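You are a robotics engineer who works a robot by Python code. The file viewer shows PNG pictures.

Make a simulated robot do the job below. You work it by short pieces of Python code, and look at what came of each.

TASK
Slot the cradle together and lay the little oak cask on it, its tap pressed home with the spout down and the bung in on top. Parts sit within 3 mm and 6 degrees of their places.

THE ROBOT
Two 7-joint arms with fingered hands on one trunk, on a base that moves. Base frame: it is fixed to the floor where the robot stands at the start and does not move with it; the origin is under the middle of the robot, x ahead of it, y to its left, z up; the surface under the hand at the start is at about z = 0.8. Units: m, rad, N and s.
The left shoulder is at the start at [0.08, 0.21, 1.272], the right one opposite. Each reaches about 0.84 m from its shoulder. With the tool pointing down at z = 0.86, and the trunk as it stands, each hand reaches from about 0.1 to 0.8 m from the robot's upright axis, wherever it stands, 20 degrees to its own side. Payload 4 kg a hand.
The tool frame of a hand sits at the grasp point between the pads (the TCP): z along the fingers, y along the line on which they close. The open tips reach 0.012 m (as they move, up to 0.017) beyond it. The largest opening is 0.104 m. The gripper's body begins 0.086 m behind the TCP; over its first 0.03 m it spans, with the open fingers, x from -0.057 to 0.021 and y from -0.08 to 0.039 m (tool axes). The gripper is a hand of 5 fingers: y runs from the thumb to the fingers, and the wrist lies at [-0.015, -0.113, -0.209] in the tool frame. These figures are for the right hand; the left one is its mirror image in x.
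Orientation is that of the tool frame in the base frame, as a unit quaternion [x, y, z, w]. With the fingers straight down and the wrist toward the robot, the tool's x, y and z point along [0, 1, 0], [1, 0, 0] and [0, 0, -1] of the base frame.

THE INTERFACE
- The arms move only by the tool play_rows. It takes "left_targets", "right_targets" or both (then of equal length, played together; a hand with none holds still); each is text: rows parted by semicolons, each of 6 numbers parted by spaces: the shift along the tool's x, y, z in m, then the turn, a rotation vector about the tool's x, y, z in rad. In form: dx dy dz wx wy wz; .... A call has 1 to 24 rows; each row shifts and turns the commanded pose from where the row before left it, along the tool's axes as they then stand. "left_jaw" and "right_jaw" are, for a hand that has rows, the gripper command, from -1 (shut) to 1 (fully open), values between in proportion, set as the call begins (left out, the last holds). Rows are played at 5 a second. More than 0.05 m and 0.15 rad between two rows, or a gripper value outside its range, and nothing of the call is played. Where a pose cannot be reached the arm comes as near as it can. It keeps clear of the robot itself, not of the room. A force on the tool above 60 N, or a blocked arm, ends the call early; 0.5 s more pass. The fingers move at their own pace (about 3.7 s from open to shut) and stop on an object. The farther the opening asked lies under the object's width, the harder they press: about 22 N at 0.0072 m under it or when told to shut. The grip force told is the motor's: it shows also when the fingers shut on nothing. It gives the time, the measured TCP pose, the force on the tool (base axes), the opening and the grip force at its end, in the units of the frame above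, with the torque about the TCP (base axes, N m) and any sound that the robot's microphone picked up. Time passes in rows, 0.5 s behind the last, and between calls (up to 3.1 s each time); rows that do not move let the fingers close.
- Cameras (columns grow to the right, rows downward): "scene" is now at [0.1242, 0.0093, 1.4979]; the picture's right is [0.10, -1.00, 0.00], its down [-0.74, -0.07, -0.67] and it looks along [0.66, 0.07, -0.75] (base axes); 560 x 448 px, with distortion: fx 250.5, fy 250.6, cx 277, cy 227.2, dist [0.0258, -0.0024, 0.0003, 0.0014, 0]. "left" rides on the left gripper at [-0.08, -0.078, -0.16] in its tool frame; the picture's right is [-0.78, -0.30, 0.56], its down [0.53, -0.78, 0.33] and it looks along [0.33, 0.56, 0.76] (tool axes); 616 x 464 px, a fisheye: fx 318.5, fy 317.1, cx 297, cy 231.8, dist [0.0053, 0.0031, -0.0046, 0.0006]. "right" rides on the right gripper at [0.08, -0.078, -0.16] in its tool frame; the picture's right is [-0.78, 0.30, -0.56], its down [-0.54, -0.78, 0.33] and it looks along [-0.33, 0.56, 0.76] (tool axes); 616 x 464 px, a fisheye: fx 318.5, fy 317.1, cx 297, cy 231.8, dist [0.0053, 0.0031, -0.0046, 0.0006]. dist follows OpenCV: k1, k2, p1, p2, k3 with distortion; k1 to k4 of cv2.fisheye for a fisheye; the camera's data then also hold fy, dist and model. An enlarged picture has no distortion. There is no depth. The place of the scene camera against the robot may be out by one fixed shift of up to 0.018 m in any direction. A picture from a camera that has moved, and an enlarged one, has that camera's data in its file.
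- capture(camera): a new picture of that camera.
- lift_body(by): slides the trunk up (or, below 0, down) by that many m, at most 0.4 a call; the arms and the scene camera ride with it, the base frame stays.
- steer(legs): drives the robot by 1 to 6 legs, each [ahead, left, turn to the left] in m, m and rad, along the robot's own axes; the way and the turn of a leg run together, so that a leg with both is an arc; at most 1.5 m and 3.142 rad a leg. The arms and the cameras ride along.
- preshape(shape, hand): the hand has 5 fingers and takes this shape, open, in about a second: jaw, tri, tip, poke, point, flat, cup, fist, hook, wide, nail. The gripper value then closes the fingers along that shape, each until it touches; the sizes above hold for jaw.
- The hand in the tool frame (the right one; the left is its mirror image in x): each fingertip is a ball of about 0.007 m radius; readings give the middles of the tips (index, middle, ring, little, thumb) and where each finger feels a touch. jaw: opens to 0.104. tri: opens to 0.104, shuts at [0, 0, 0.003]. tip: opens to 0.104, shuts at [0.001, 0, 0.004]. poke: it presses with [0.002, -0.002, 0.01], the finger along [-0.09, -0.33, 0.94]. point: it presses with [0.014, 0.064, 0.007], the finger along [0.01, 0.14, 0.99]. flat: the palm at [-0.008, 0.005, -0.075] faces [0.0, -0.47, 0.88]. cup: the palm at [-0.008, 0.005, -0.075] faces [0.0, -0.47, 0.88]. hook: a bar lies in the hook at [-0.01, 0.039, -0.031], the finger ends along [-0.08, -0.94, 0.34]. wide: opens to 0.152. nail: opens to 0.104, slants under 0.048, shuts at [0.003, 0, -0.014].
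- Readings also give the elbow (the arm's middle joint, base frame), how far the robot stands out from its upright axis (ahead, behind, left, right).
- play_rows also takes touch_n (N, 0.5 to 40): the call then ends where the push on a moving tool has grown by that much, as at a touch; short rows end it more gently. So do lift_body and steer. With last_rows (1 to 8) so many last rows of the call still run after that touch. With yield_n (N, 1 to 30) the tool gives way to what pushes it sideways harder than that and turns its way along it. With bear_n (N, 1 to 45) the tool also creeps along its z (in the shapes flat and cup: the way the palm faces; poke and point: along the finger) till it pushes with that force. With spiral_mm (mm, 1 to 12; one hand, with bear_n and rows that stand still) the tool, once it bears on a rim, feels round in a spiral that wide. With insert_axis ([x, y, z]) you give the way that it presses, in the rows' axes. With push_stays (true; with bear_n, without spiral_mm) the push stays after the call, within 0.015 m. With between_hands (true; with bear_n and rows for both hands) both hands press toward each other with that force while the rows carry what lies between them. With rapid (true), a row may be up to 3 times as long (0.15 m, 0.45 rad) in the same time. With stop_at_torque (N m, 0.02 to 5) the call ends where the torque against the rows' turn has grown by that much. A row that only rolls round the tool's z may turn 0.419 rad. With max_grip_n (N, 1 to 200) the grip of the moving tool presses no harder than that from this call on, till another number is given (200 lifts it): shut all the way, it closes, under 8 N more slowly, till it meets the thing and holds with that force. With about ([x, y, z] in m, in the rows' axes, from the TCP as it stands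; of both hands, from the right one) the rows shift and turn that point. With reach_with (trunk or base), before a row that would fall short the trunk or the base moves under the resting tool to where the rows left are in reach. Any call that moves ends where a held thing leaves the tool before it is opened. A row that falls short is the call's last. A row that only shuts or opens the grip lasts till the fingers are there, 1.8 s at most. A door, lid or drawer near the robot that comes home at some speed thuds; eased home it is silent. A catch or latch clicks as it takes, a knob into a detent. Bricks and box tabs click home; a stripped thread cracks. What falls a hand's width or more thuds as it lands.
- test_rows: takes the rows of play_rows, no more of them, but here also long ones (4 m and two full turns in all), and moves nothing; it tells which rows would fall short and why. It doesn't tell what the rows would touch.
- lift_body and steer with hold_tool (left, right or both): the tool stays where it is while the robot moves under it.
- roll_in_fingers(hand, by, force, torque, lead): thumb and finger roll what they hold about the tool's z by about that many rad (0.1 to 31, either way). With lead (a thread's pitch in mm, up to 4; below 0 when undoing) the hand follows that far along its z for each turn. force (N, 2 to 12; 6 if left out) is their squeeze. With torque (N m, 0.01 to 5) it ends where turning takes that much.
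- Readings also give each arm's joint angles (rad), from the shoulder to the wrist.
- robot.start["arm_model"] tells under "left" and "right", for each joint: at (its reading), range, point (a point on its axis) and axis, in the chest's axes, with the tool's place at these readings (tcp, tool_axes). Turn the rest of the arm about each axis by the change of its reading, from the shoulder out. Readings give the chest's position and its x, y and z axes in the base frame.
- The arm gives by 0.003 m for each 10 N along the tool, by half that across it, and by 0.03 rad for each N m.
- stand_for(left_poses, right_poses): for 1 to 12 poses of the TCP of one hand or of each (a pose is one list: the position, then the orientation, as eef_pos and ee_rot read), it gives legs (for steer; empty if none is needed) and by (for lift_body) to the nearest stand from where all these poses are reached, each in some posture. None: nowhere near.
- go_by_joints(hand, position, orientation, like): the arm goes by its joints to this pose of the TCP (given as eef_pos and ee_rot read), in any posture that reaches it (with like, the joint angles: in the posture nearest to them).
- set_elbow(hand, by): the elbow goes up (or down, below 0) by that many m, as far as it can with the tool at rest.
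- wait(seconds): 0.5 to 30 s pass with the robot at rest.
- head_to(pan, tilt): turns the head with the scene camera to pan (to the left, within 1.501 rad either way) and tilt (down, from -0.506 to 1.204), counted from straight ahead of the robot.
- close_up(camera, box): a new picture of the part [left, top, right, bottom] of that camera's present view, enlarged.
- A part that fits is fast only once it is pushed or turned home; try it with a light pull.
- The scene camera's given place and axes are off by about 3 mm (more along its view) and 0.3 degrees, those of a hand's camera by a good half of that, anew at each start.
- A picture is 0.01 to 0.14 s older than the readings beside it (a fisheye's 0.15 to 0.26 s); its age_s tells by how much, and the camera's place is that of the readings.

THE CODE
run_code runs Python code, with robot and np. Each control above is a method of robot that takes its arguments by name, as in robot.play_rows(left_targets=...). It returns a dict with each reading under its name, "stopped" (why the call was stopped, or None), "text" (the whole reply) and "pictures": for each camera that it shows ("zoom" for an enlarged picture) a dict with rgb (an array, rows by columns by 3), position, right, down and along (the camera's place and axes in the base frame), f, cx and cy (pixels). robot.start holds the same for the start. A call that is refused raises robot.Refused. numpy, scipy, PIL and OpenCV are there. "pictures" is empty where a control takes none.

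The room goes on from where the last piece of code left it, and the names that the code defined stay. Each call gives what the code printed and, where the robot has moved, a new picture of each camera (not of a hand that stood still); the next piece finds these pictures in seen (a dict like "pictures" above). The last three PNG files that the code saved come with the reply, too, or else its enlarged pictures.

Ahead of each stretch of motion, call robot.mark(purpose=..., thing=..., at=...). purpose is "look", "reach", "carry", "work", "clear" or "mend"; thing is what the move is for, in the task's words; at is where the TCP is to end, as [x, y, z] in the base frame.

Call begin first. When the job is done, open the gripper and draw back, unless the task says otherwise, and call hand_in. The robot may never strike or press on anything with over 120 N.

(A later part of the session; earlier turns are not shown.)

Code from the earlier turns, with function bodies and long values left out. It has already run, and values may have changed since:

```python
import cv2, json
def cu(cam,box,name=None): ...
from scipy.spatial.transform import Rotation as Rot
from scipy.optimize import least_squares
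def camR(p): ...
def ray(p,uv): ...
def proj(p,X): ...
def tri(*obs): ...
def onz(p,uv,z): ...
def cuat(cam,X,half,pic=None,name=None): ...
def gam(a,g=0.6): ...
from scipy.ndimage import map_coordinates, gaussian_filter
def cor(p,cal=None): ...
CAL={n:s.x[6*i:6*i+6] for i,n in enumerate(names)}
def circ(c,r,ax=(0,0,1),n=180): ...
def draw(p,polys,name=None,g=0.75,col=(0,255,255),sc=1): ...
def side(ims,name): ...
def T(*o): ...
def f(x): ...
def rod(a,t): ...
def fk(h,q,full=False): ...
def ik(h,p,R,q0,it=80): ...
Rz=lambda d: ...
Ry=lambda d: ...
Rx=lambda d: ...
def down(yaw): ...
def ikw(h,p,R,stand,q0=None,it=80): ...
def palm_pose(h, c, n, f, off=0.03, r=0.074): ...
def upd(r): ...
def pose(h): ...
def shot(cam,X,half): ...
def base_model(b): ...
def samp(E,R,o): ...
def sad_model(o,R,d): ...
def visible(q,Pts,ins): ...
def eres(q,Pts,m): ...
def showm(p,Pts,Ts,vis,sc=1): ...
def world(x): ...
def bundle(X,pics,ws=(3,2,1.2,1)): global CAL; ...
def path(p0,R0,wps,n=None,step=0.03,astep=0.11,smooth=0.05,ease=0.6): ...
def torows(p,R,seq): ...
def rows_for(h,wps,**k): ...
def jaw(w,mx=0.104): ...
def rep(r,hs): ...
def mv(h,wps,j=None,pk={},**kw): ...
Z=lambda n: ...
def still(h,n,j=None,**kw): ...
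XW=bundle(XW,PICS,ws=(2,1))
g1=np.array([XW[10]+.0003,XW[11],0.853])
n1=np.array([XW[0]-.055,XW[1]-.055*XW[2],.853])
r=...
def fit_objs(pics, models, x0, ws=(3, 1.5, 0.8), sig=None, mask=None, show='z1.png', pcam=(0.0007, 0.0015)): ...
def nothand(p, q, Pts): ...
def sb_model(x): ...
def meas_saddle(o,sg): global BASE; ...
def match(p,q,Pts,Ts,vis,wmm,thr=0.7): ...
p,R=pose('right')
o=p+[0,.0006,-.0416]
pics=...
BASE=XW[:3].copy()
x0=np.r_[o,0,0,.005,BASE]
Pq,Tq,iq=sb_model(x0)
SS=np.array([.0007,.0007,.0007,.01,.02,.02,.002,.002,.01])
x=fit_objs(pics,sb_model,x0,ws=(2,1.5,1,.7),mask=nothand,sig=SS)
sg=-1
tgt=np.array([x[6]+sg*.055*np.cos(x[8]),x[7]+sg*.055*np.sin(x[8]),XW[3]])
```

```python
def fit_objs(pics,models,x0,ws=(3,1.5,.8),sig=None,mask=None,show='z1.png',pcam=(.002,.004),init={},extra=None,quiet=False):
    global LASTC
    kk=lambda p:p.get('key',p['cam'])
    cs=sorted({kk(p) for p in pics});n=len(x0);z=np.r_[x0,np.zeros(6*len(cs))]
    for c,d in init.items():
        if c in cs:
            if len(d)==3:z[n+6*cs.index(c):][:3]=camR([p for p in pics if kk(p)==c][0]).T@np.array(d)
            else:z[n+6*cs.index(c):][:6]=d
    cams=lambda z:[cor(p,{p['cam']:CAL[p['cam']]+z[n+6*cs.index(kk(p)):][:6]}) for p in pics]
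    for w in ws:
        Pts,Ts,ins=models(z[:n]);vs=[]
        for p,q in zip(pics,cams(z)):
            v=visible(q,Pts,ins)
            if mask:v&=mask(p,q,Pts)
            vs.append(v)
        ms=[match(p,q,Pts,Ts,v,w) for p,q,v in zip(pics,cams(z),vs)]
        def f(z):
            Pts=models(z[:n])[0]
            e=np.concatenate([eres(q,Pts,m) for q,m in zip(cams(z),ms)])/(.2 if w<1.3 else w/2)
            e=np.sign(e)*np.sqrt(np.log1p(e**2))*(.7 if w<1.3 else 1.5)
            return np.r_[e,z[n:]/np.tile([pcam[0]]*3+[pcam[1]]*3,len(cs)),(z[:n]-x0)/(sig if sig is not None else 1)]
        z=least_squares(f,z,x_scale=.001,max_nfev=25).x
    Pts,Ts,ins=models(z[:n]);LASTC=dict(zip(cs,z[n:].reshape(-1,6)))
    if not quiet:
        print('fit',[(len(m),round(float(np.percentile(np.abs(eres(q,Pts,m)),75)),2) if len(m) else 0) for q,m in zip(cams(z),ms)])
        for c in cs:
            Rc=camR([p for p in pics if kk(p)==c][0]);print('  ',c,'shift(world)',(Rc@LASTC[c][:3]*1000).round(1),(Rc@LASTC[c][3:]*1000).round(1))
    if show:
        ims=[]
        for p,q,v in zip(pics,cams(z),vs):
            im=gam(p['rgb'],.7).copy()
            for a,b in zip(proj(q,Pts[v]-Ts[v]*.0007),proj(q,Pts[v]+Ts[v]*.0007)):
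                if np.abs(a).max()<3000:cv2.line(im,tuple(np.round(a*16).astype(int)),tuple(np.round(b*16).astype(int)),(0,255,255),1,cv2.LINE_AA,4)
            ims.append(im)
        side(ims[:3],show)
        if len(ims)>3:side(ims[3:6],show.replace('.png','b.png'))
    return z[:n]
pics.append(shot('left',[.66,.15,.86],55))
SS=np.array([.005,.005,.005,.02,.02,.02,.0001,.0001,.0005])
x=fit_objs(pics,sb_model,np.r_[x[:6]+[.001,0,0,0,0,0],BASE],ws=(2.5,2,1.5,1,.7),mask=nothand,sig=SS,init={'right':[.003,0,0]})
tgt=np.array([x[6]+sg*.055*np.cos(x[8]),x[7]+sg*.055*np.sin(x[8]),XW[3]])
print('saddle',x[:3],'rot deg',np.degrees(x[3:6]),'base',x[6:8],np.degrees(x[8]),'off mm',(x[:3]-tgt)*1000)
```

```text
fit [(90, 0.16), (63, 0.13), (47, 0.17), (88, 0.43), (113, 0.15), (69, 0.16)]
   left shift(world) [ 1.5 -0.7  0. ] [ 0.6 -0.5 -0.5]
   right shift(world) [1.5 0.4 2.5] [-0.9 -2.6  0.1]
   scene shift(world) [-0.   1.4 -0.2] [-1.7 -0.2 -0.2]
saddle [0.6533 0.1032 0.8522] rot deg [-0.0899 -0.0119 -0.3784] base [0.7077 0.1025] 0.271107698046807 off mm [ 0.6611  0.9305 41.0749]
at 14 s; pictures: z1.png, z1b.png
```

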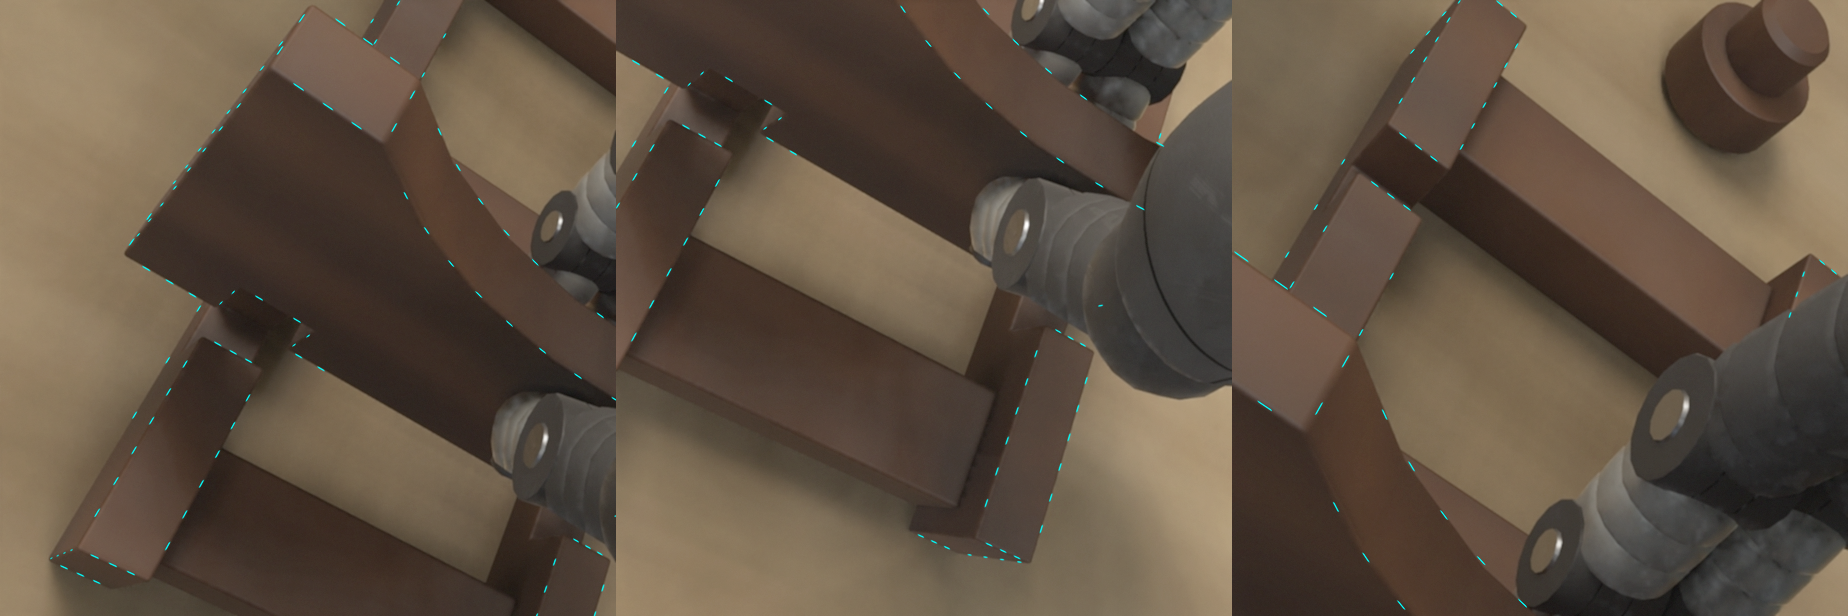

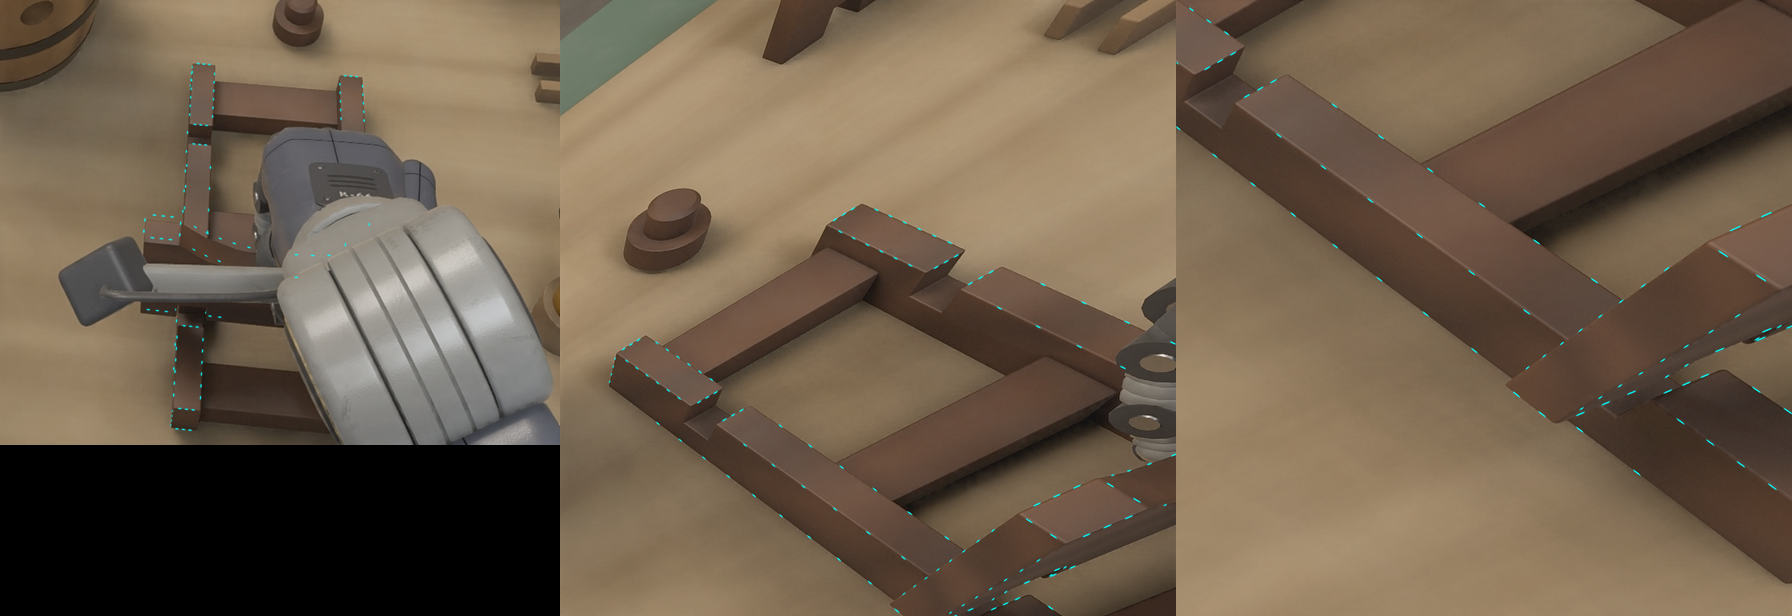

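```python
r=upd(robot.wait(seconds=.5));rep(r,['right'])
def meas_saddle(o,sg,ws=(2.5,2,1.5,1,.7),free=False):
    o=np.array(o)
    pics=[shot('right',o+[0,.04,.02],80),shot('right',o+[-.02,-.01,-.01],75),shot('scene',[.71,.102,.83],58),shot('left',[.765,.102,.83],55),shot('left',o+[.005,.05,.01],55)]
    sig=SS.copy()
    if free:sig[6:]=[.002,.002,.01]
    x=fit_objs(pics,sb_model,np.r_[o,0,0,0,BASE],ws=ws,mask=nothand,sig=sig,pcam=(.0015,.003))
    tgt=np.array([x[6]+sg*.055*np.cos(x[8]),x[7]+sg*.055*np.sin(x[8]),XW[3]])
    print('saddle',x[:3],'rot deg',np.degrees(x[3:6]),'base',x[6:8],np.degrees(x[8]),'off mm',(x[:3]-tgt)*1000)
    return x,tgt
p,R=pose('right')
xs,tgt=meas_saddle(p+[-.001,.002,-.042],-1)
```

```text
t 14.0 stopped: None
right [0.6532 0.1011 0.8919] ypr [ 0.49  0.08 -0.08] F [0.3, -0.6, -0.8] T [0.02, -0.02, -0.02] w 0.0054 grip 21.9
   tips [[0.0096, 0.0101, 0.0031], [-0.0067, 0.0092, 0.0043], [-0.0245, -0.0041, -0.0649], [-0.0365, -0.0054, -0.0696], [0.0009, -0.0114, 0.0027]] q [-0.093, 0.026, -0.466, 1.927, -0.316, -1.389, 0.52] elbow [0.3078, -0.0611, 0.9733]
   left_mean force : [0.17, -0.14, 0.13]
   right_mean force : [-0.09, 0.06, -0.5]
   right_touch : [[0.0091, 0.0051, 0.0024], [-0.0065, 0.005, 0.0037], None, None, [0.0011, -0.0069, 0.0029]]
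fit [(86, 0.16), (63, 0.12), (103, 0.41), (111, 0.19), (68, 0.14)]
   left shift(world) [ 1.3 -0.6  0. ] [ 0.4 -0.5 -0.5]
   right shift(world) [ 0.1  0.3 -0.2] [-1.3 -1.7 -0.4]
   scene shift(world) [-0.7  0.3 -0.6] [-0.  -1.2 -0.2]
saddle [0.6517 0.1033 0.8496] rot deg [-0.1415  0.0223 -0.379 ] base [0.7077 0.1025] 0.27144544116393904 off mm [-1.0295  1.0747 38.4852]
at 14 s; pictures: scene, z1.png, z1b.png
```

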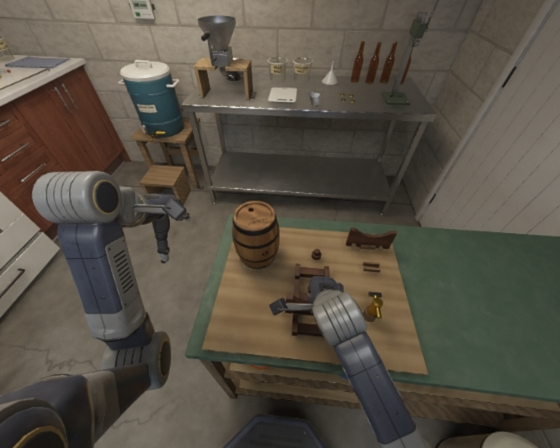

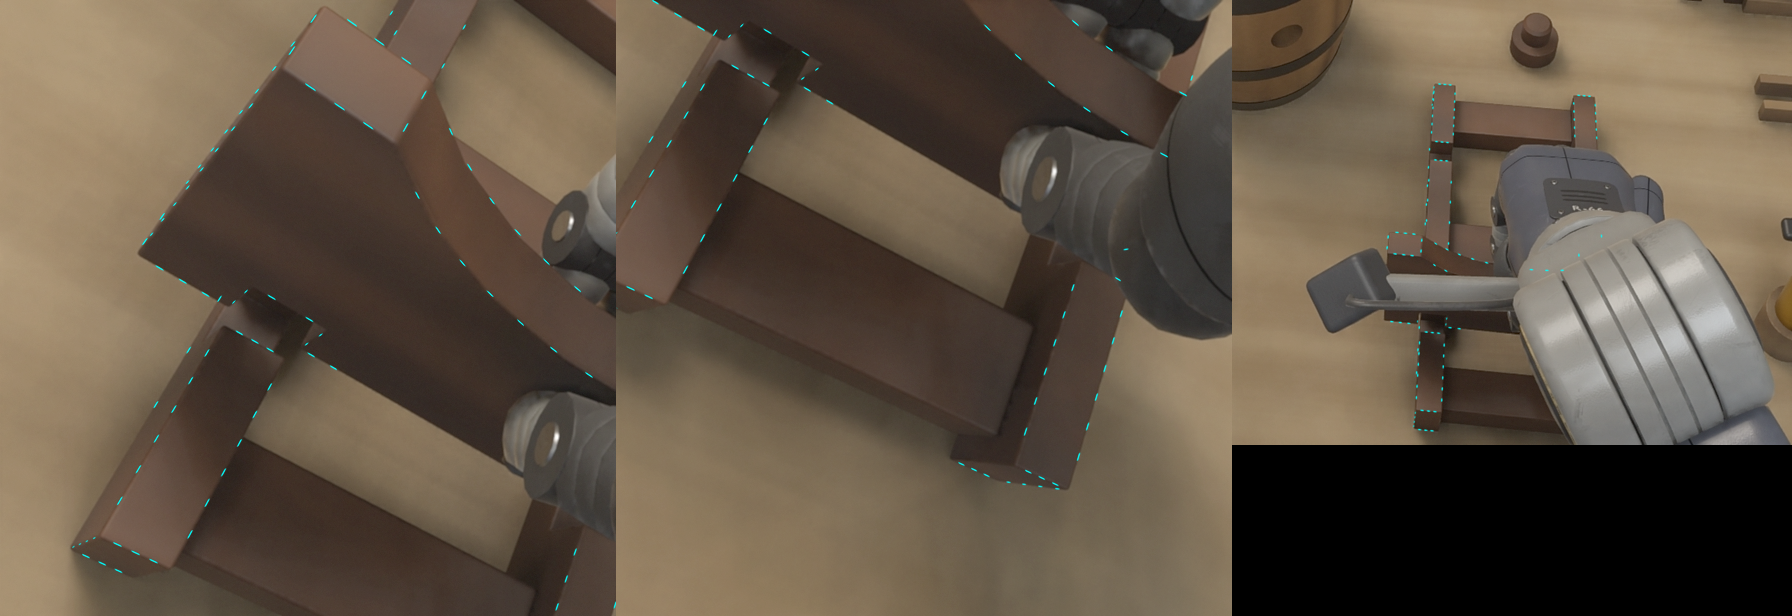

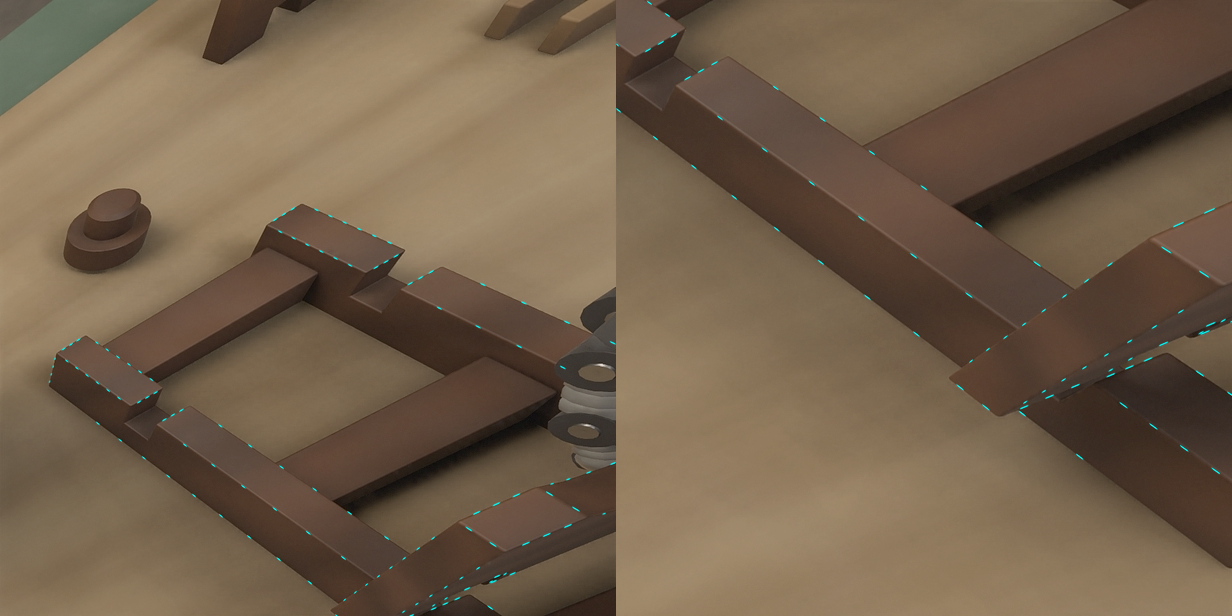

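```python
p,R=pose('right');d=tgt-xs[:3];Rn=Rz(np.degrees(xs[8]-xs[5]))@R
goal=p+d
robot.mark(purpose='carry',thing='near cradle saddle',at=goal.tolist())
r=mv('right',[(p+[d[0],d[1],-.005],Rn),(goal-[0,0,.002],None)],pk=dict(n=14,smooth=.01,ease=.3),touch_n=4)
print(goal)
```

```text
t 16.5 stopped: stopped in row 10 (right hand): the force on the tool changed by as much as was asked; the commanded pose now lies on the row's line, as far along as the tool got
right [0.6539 0.101  0.8677] ypr [ 0.97 -0.32 -0.  ] F [-0.7, -1.2, 0.2] T [0.01, 0.01, -0.05] w 0.0054 grip 21.6
   tips [[0.0093, 0.0096, 0.003], [-0.008, 0.0094, 0.0037], [-0.0245, -0.0041, -0.0649], [-0.0365, -0.0054, -0.0696], [0.0013, -0.0119, 0.0029]] q [-0.084, -0.016, -0.456, 1.876, -0.328, -1.29, 0.518] elbow [0.2952, -0.0604, 0.9707]
   right_touch : [[0.0112, 0.0053, 0.0045], [-0.0072, 0.0048, 0.0037], None, None, [0.0009, -0.0065, 0.0026]]
   right joints allow a turn about the tool's z of : [1.222, -4.014]
   stopped in row 10 (right hand) : the force on the tool changed by as much as was asked; the commanded pose now lies on the row's line, as far along as the tool got
[0.6542 0.1    0.8534]
at 16 s; pictures: scene, right
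```

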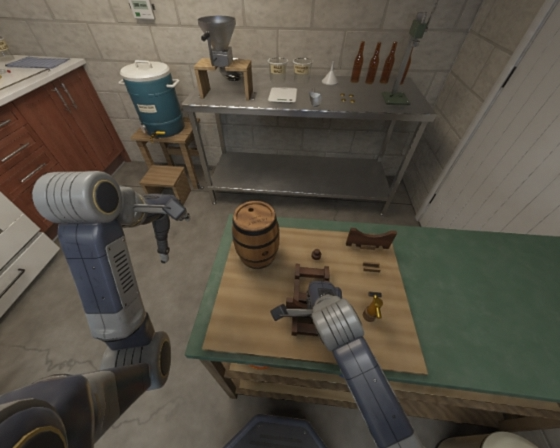

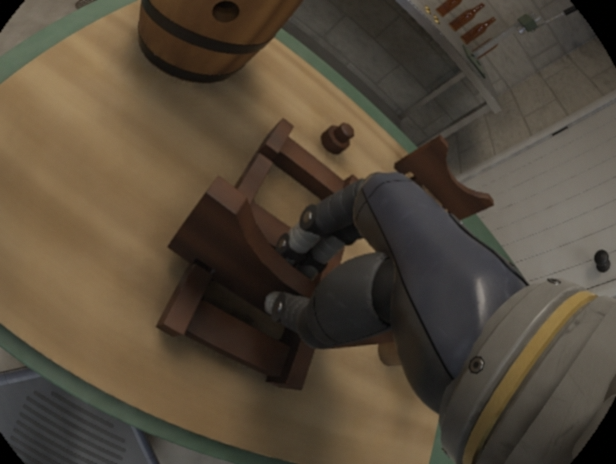

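```python
r=upd(robot.wait(seconds=.5));rep(r,['right'])
p,R=pose('right')
xs,tgt=meas_saddle(p+[-.001,.002,-.042],-1,free=True)
```

```text
t 17.0 stopped: None
right [0.654  0.1011 0.8677] ypr [ 0.97 -0.32 -0.  ] F [1.1, -0.4, 0.0] T [0.02, 0.0, 0.01] w 0.0054 grip 21.6
   tips [[0.0093, 0.0096, 0.003], [-0.008, 0.0094, 0.0037], [-0.0245, -0.0041, -0.0649], [-0.0365, -0.0054, -0.0696], [0.0013, -0.0119, 0.0029]] q [-0.084, -0.016, -0.456, 1.876, -0.328, -1.29, 0.518] elbow [0.2952, -0.0604, 0.9707]
   left_mean force : [0.4, 0.07, -0.23]
   right_mean force : [-0.11, -0.84, -0.43]
   right_touch : [[0.0108, 0.0058, 0.0042], [-0.0068, 0.0056, 0.0047], None, None, [0.001, -0.0072, 0.0021]]
fit [(64, 0.17), (54, 0.17), (104, 0.46), (113, 0.22), (72, 0.23)]
   left shift(world) [ 1.3 -0.7  0.3] [0.4 0.2 0.7]
   right shift(world) [-1.   0.3 -0.5] [-0.2 -1.4  1. ]
   scene shift(world) [-0.4  0.4 -0.5] [-0.8 -0.7  0.7]
saddle [0.653  0.1027 0.8266] rot deg [-0.2043 -0.2023 -2.6619] base [0.7078 0.1026] 0.2191823730823782 off mm [ 0.2162  0.362  15.4607]
at 17 s; pictures: scene, z1.png, z1b.png
```

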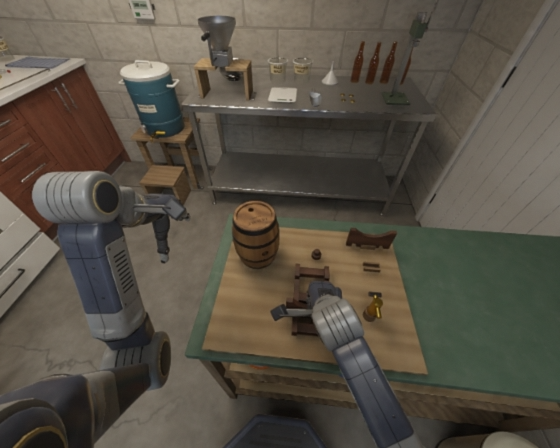

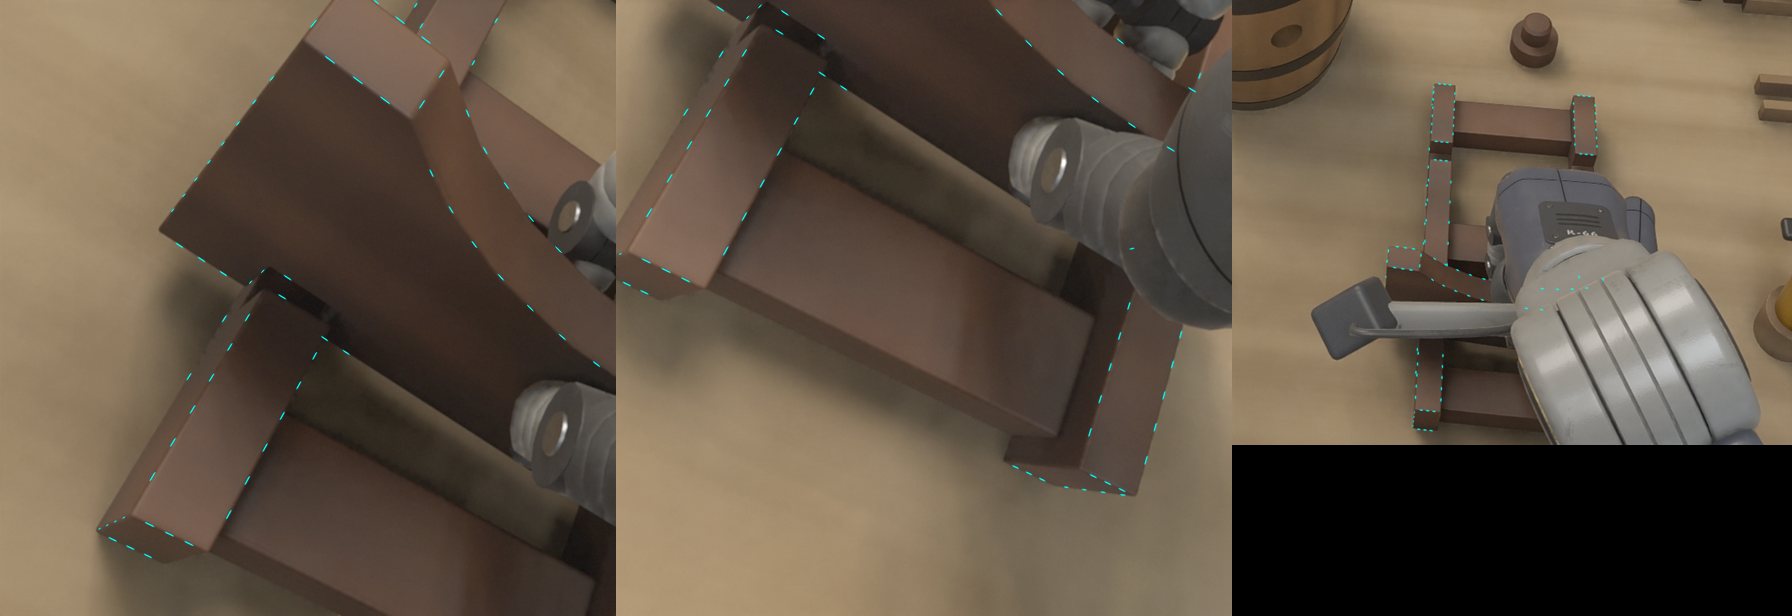

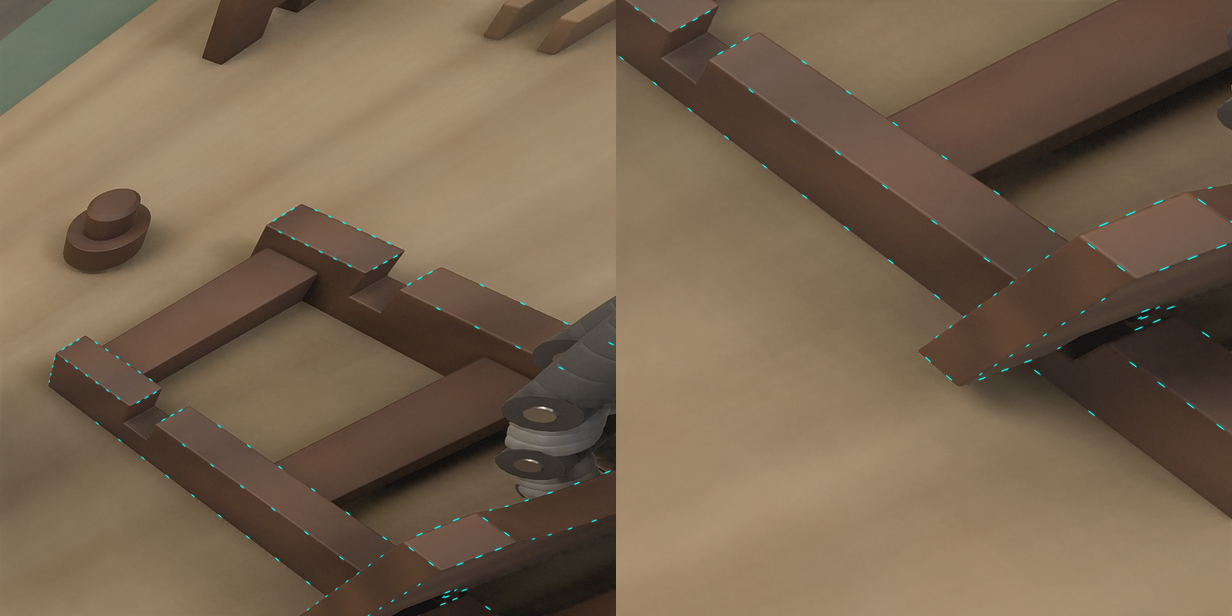

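```python
def mv(h,wps,j=None,pk={},rest=0,**kw):
    a={h+'_targets':rows_for(h,wps,**pk)+('; '+Z(rest) if rest else '')}
    if j is not None:a[h+'_jaw']=j
    r=upd(robot.play_rows(**a,**kw));rep(r,[h]);return r
p,R=pose('right');d=tgt-xs[:3];Rn=Rz(np.degrees(xs[8]-xs[5]))@R
r=mv('right',[(p+[d[0],d[1],0],Rn)],pk=dict(n=2),rest=2)
p,R=pose('right')
xs,tgt=meas_saddle(p+[-.001,.002,-.042],-1,free=True)
```

```text
t 18.0 stopped: None
right [0.6542 0.1009 0.8673] ypr [ 3.81 -0.32 -0.01] F [-0.6, 0.0, -0.7] T [-0.01, 0.0, 0.0] w 0.0047 grip 21.5
   tips [[0.0093, 0.0096, 0.003], [-0.008, 0.0094, 0.0037], [-0.0245, -0.0041, -0.0649], [-0.0365, -0.0054, -0.0696], [0.0013, -0.0119, 0.0029]] q [-0.073, -0.024, -0.442, 1.881, -0.288, -1.267, 0.447] elbow [0.2925, -0.0586, 0.9716]
   left_mean force : [0.15, 0.3, 0.15]
   right_mean force : [0.13, -0.06, -0.23]
   right_touch : [[0.0102, 0.006, 0.0039], [-0.0081, 0.0039, 0.0047], None, None, [0.0, -0.0074, 0.0031]]
   right joints allow a turn about the tool's z of : [1.222, -4.014]
fit [(83, 0.17), (57, 0.12), (101, 0.46), (112, 0.22), (71, 0.27)]
   left shift(world) [-0.  -0.2  0.2] [ 0.2 -1.4  0.3]
   right shift(world) [-0.3 -0.   0. ] [-2.6 -3.5  0.2]
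   scene shift(world) [ 0.7 -0.2  0.8] [ 1.3  1.9 -0.5]
saddle [0.6529 0.1035 0.8263] rot deg [ 0.5221 -0.8296  0.1174] base [0.7071 0.1031] 0.08873279884659954 off mm [ 0.7678  0.4317 15.2061]
at 18 s; pictures: scene, z1.png, z1b.png
```

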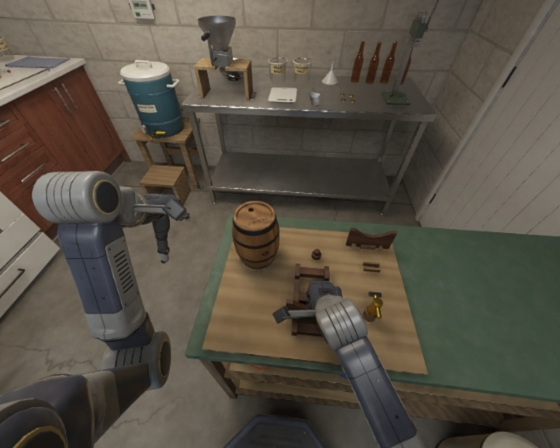

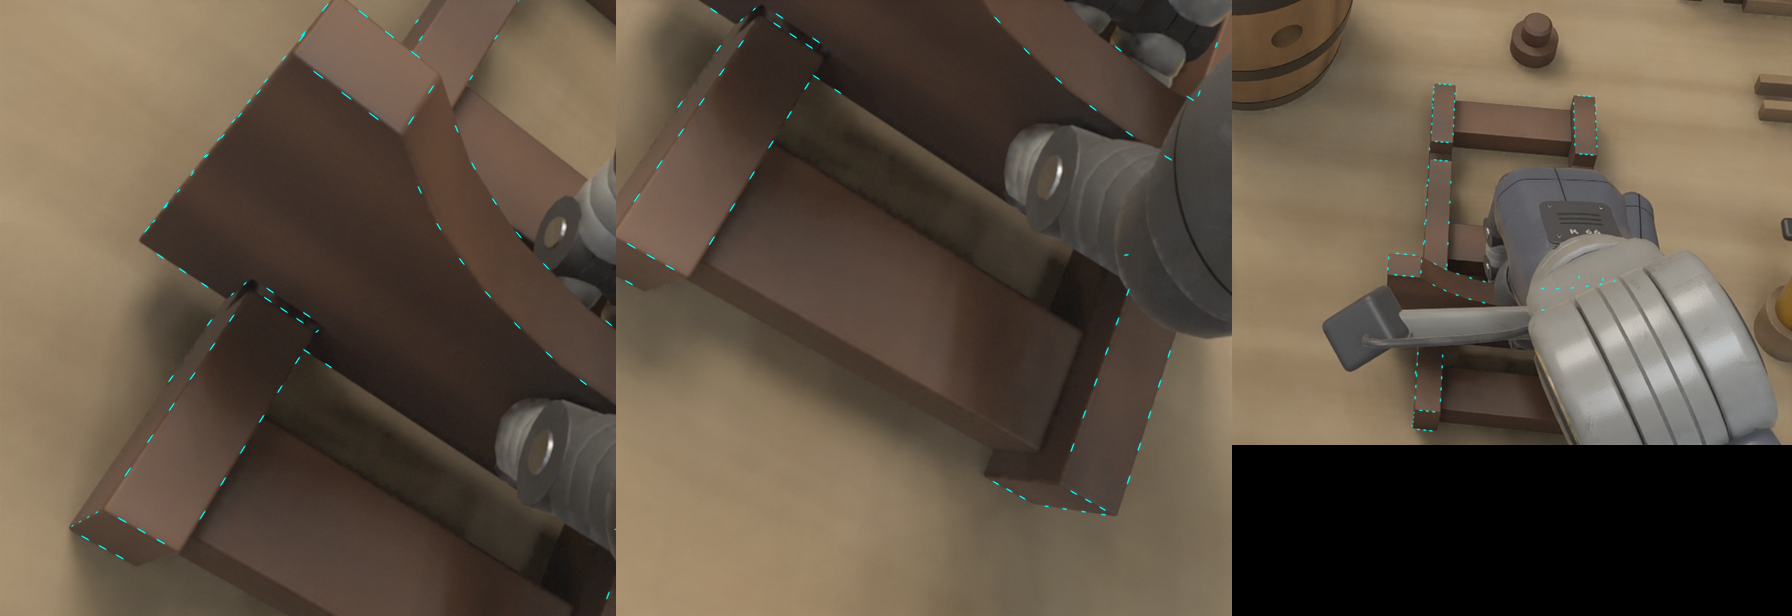

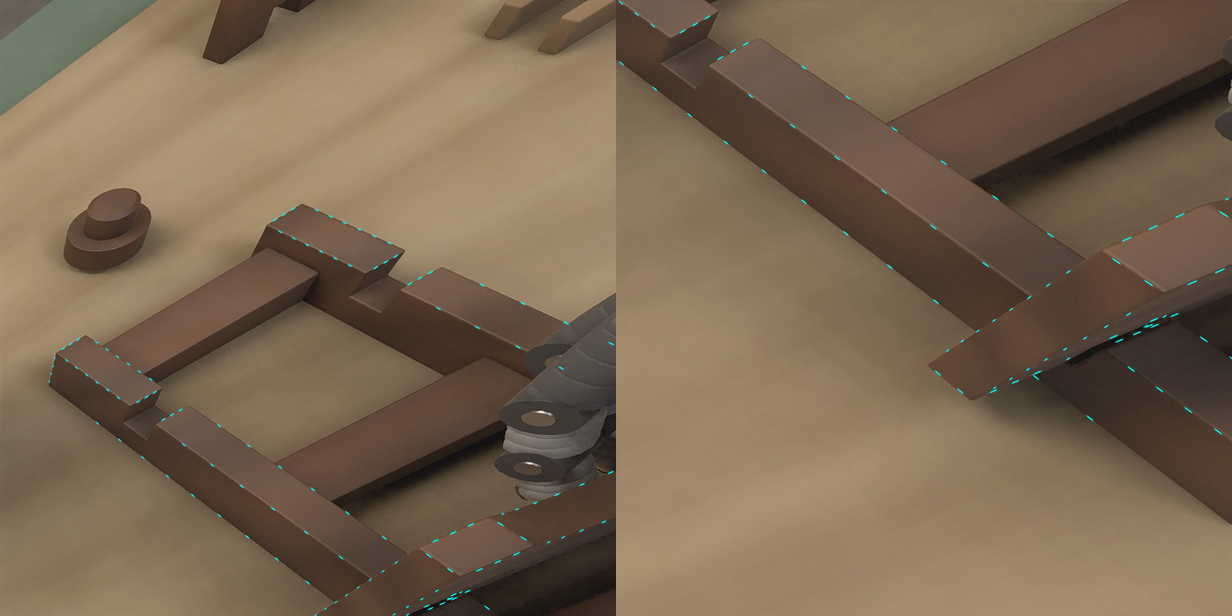

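```python
p,R=pose('right')
goal=p+[-.0005,-.0003,-.0152]
robot.mark(purpose='work',thing='near cradle saddle',at=goal.tolist())
r=mv('right',[(p+[-.0006,-.0003,0],None,4),(goal-[0,0,.003],None)],pk=dict(n=9,smooth=0,ease=.3),touch_n=7)
print(goal)
```

```text
t 19.6 stopped: stopped in row 6 (right hand): the force on the tool changed by as much as was asked; the commanded pose now lies on the row's line, as far along as the tool got
right [0.6544 0.1009 0.8652] ypr [ 3.73 -0.32 -0.17] F [-1.2, 2.0, 0.2] T [-0.01, -0.03, 0.06] w 0.005 grip 22.3
   tips [[0.0087, 0.0093, 0.0028], [-0.01, 0.0078, 0.0033], [-0.0245, -0.0041, -0.0649], [-0.0365, -0.0054, -0.0696], [-0.0006, -0.0118, 0.0027]] q [-0.073, -0.026, -0.442, 1.876, -0.29, -1.262, 0.449] elbow [0.2933, -0.0594, 0.9709]
   right_touch : [[0.0096, 0.0055, 0.0045], [-0.0108, 0.0038, 0.0028], None, None, [-0.001, -0.0066, 0.0028]]
   right joints allow a turn about the tool's z of : [1.222, -4.014]
   stopped in row 6 (right hand) : the force on the tool changed by as much as was asked; the commanded pose now lies on the row's line, as far along as the tool got
[0.6537 0.1006 0.8521]
at 20 s; pictures: scene
```

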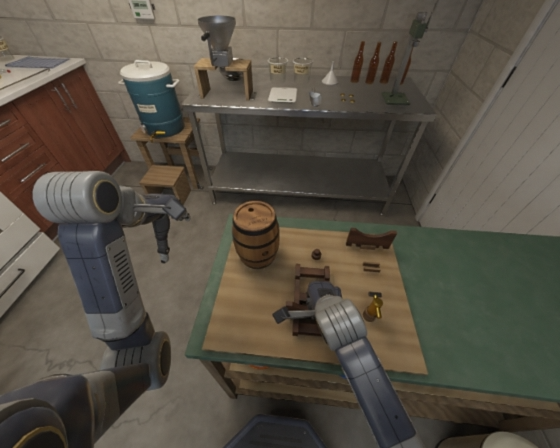

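```python
r=upd(robot.wait(seconds=.5));rep(r,['right'])
p,R=pose('right')
xs,tgt=meas_saddle(p+[-.001,.002,-.041],-1,free=True)
a=shot('right',[.648,.147,.841],22);b=shot('left',[.653,.154,.835],18);c=shot('scene',[.653,.147,.84],16)
side([gam(q['rgb'],.5) for q in (a,b,c)],'z3.png')
```

```text
t 20.1 stopped: None
right [0.6538 0.1004 0.8652] ypr [ 3.73 -0.32 -0.17] F [0.2, 0.5, -1.1] T [0.02, 0.02, -0.04] w 0.0057 grip 21.7
   tips [[0.0086, 0.0103, 0.0044], [-0.01, 0.0078, 0.0033], [-0.0245, -0.0041, -0.0649], [-0.0365, -0.0054, -0.0696], [-0.0006, -0.0118, 0.0027]] q [-0.072, -0.031, -0.44, 1.878, -0.29, -1.257, 0.445] elbow [0.2904, -0.0614, 0.972]
   left_mean force : [-0.1, -0.24, -0.09]
   right_mean force : [0.2, 0.37, -0.86]
   right_touch : [[0.0092, 0.005, 0.0039], [-0.0112, 0.0033, 0.0033], None, None, [-0.0012, -0.0074, 0.003]]
fit [(39, 0.38), (42, 0.34), (85, 0.46), (90, 0.17), (44, 0.15)]
   left shift(world) [0.7 0.1 0.3] [ 1.  -2.   1.2]
   right shift(world) [-1.1 -0.2  4.7] [-3.7  0.5  0.5]
   scene shift(world) [-0.   0.8 -0.5] [ 1.2 -1.1 -1.1]
saddle [0.6523 0.1018 0.8254] rot deg [-0.4266  0.1057 -0.799 ] base [0.7085 0.1014] 0.9409546353233771 off mm [-1.1663  1.2507 14.2553]
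at 20 s; pictures: scene, z1.png, z1b.png, z3.png
```

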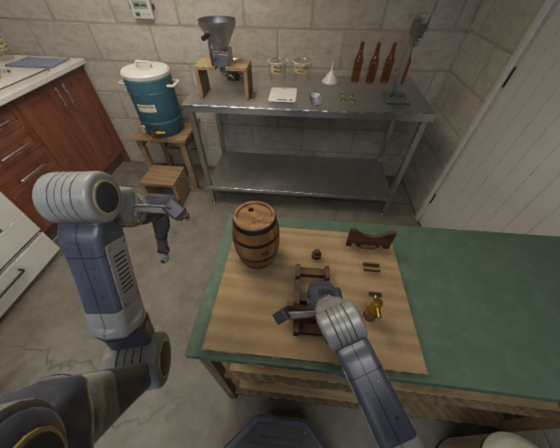

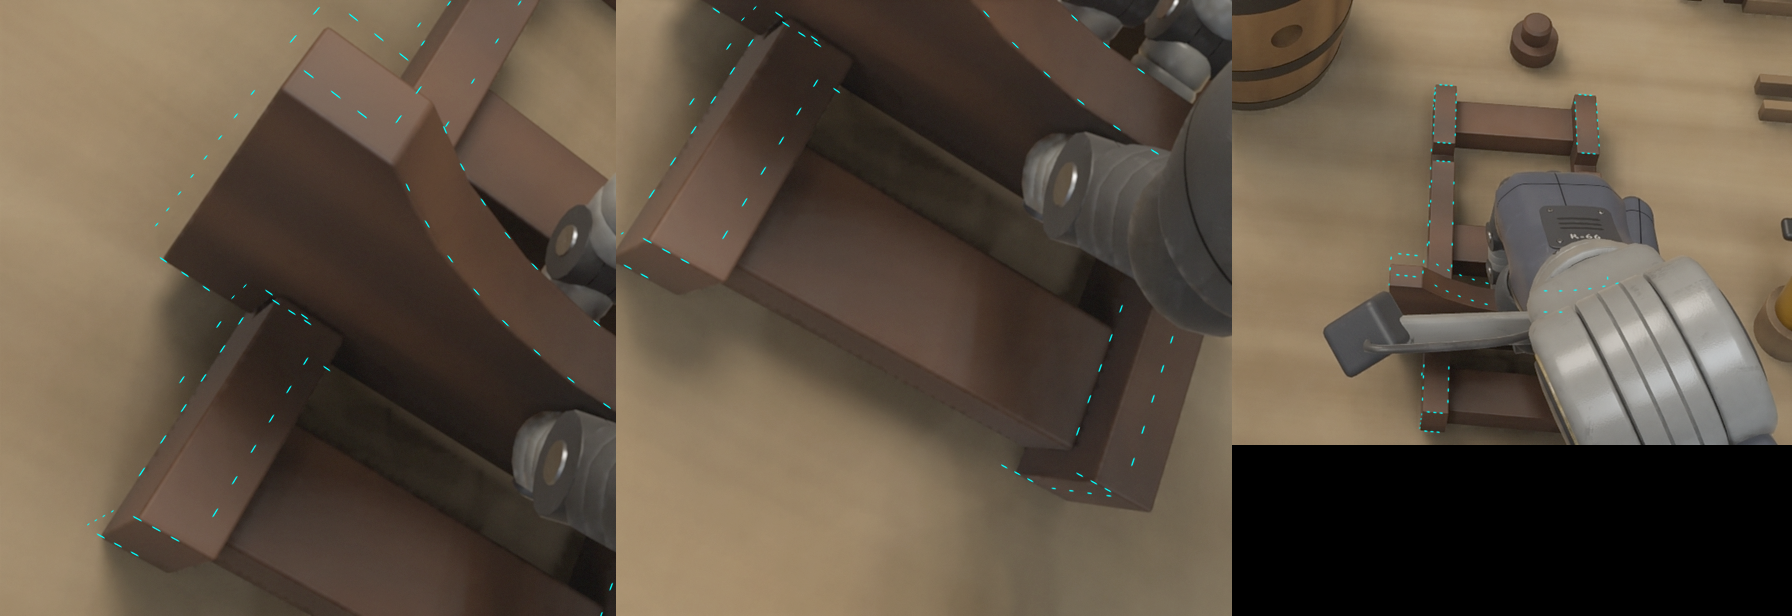

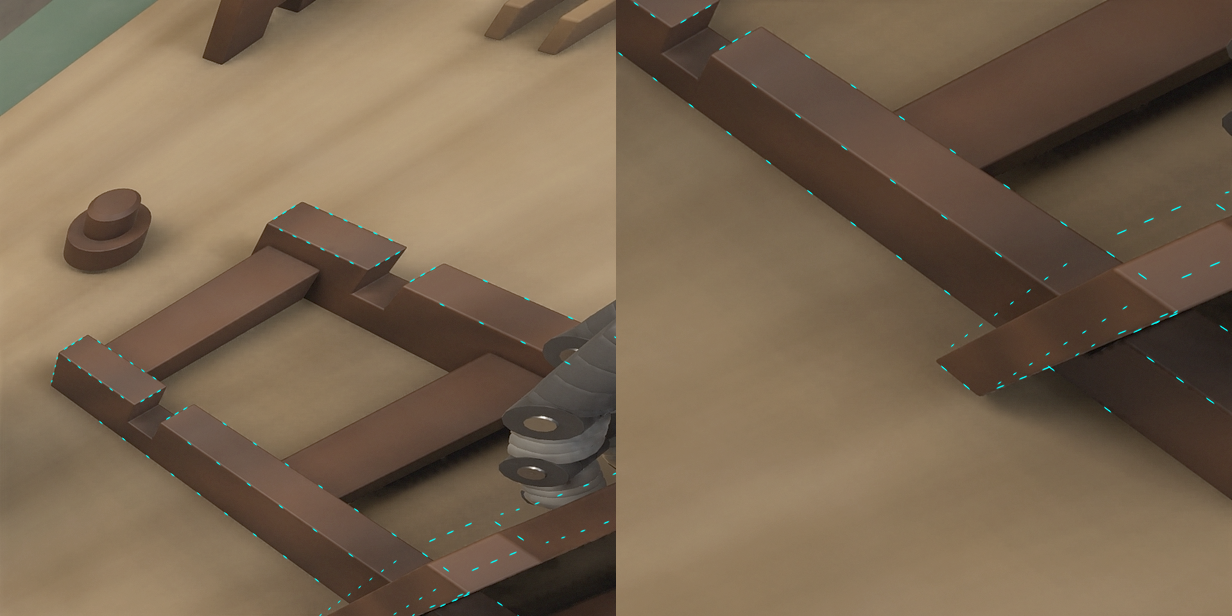

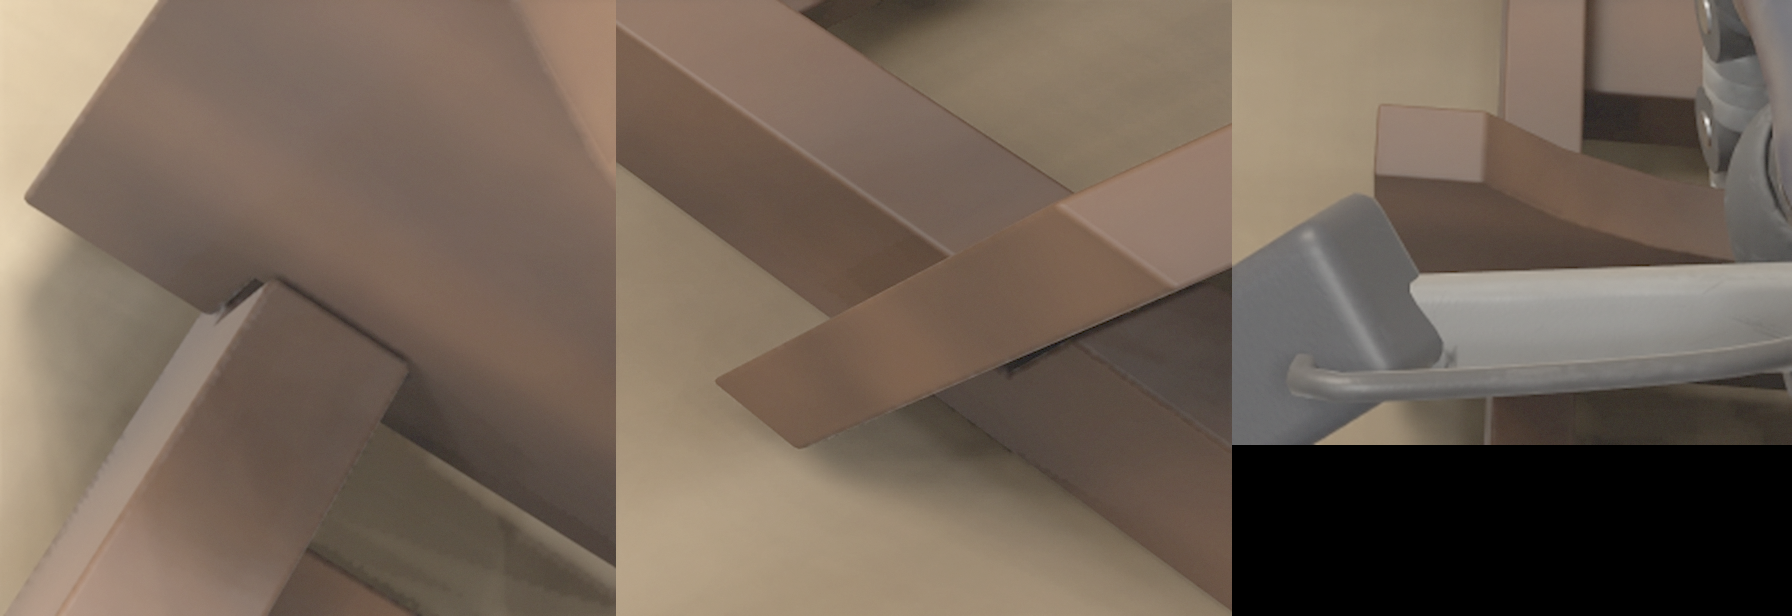

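```python
def sad_pics(o):
    o=np.array(o)
    return [shot('right',o+[0,.04,.02],80),shot('right',o+[-.02,-.01,-.01],75),shot('scene',[.71,.102,.83],58),shot('left',[.765,.102,.83],55),shot('left',o+[.005,.05,.02],55)]
def meas_saddle(o,sg,ws=(3,2.5,2,1.5,1,.7),rot=(0,0,0),pics=None,init={}):
    global BASE
    o=np.array(o);pics=pics or sad_pics(o)
    sig=np.array([.005,.005,.005,.05,.1,.1,.004,.004,.05])
    x=fit_objs(pics,sb_model,np.r_[o,np.radians(rot),BASE],ws=ws,mask=nothand,sig=sig,pcam=(.001,.002),init=init)
    tgt=np.array([x[6]+sg*.055*np.cos(x[8]),x[7]+sg*.055*np.sin(x[8]),XW[3]])
    print('saddle',x[:3],'rot deg',np.degrees(x[3:6]),'base',x[6:8],np.degrees(x[8]),'off mm',(x[:3]-tgt)*1000)
    BASE=x[6:9].copy()
    return x,tgt
BASE=np.array([.7078,.1010,.017])
xs,tgt=meas_saddle([.654,.1005,.8245],-1,rot=(0,-5,0.5))
```

```text
fit [(69, 0.19), (57, 0.17), (101, 0.36), (102, 0.17), (62, 0.17)]
   left shift(world) [ 1.3 -0.9  0.6] [0.7 0.6 1.1]
   right shift(world) [-0.6  0.7 -1.5] [-0.4 -0.7  0.8]
   scene shift(world) [-0.7  0.3 -0.5] [ 0.1 -1.2 -0.5]
saddle [0.6536 0.0991 0.8241] rot deg [-1.7368 -3.2612  0.8204] base [0.708  0.1003] 0.9943440584155451 off mm [ 0.6116 -0.2587 12.9959]
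at 20 s; pictures: z1.png, z1b.png
```

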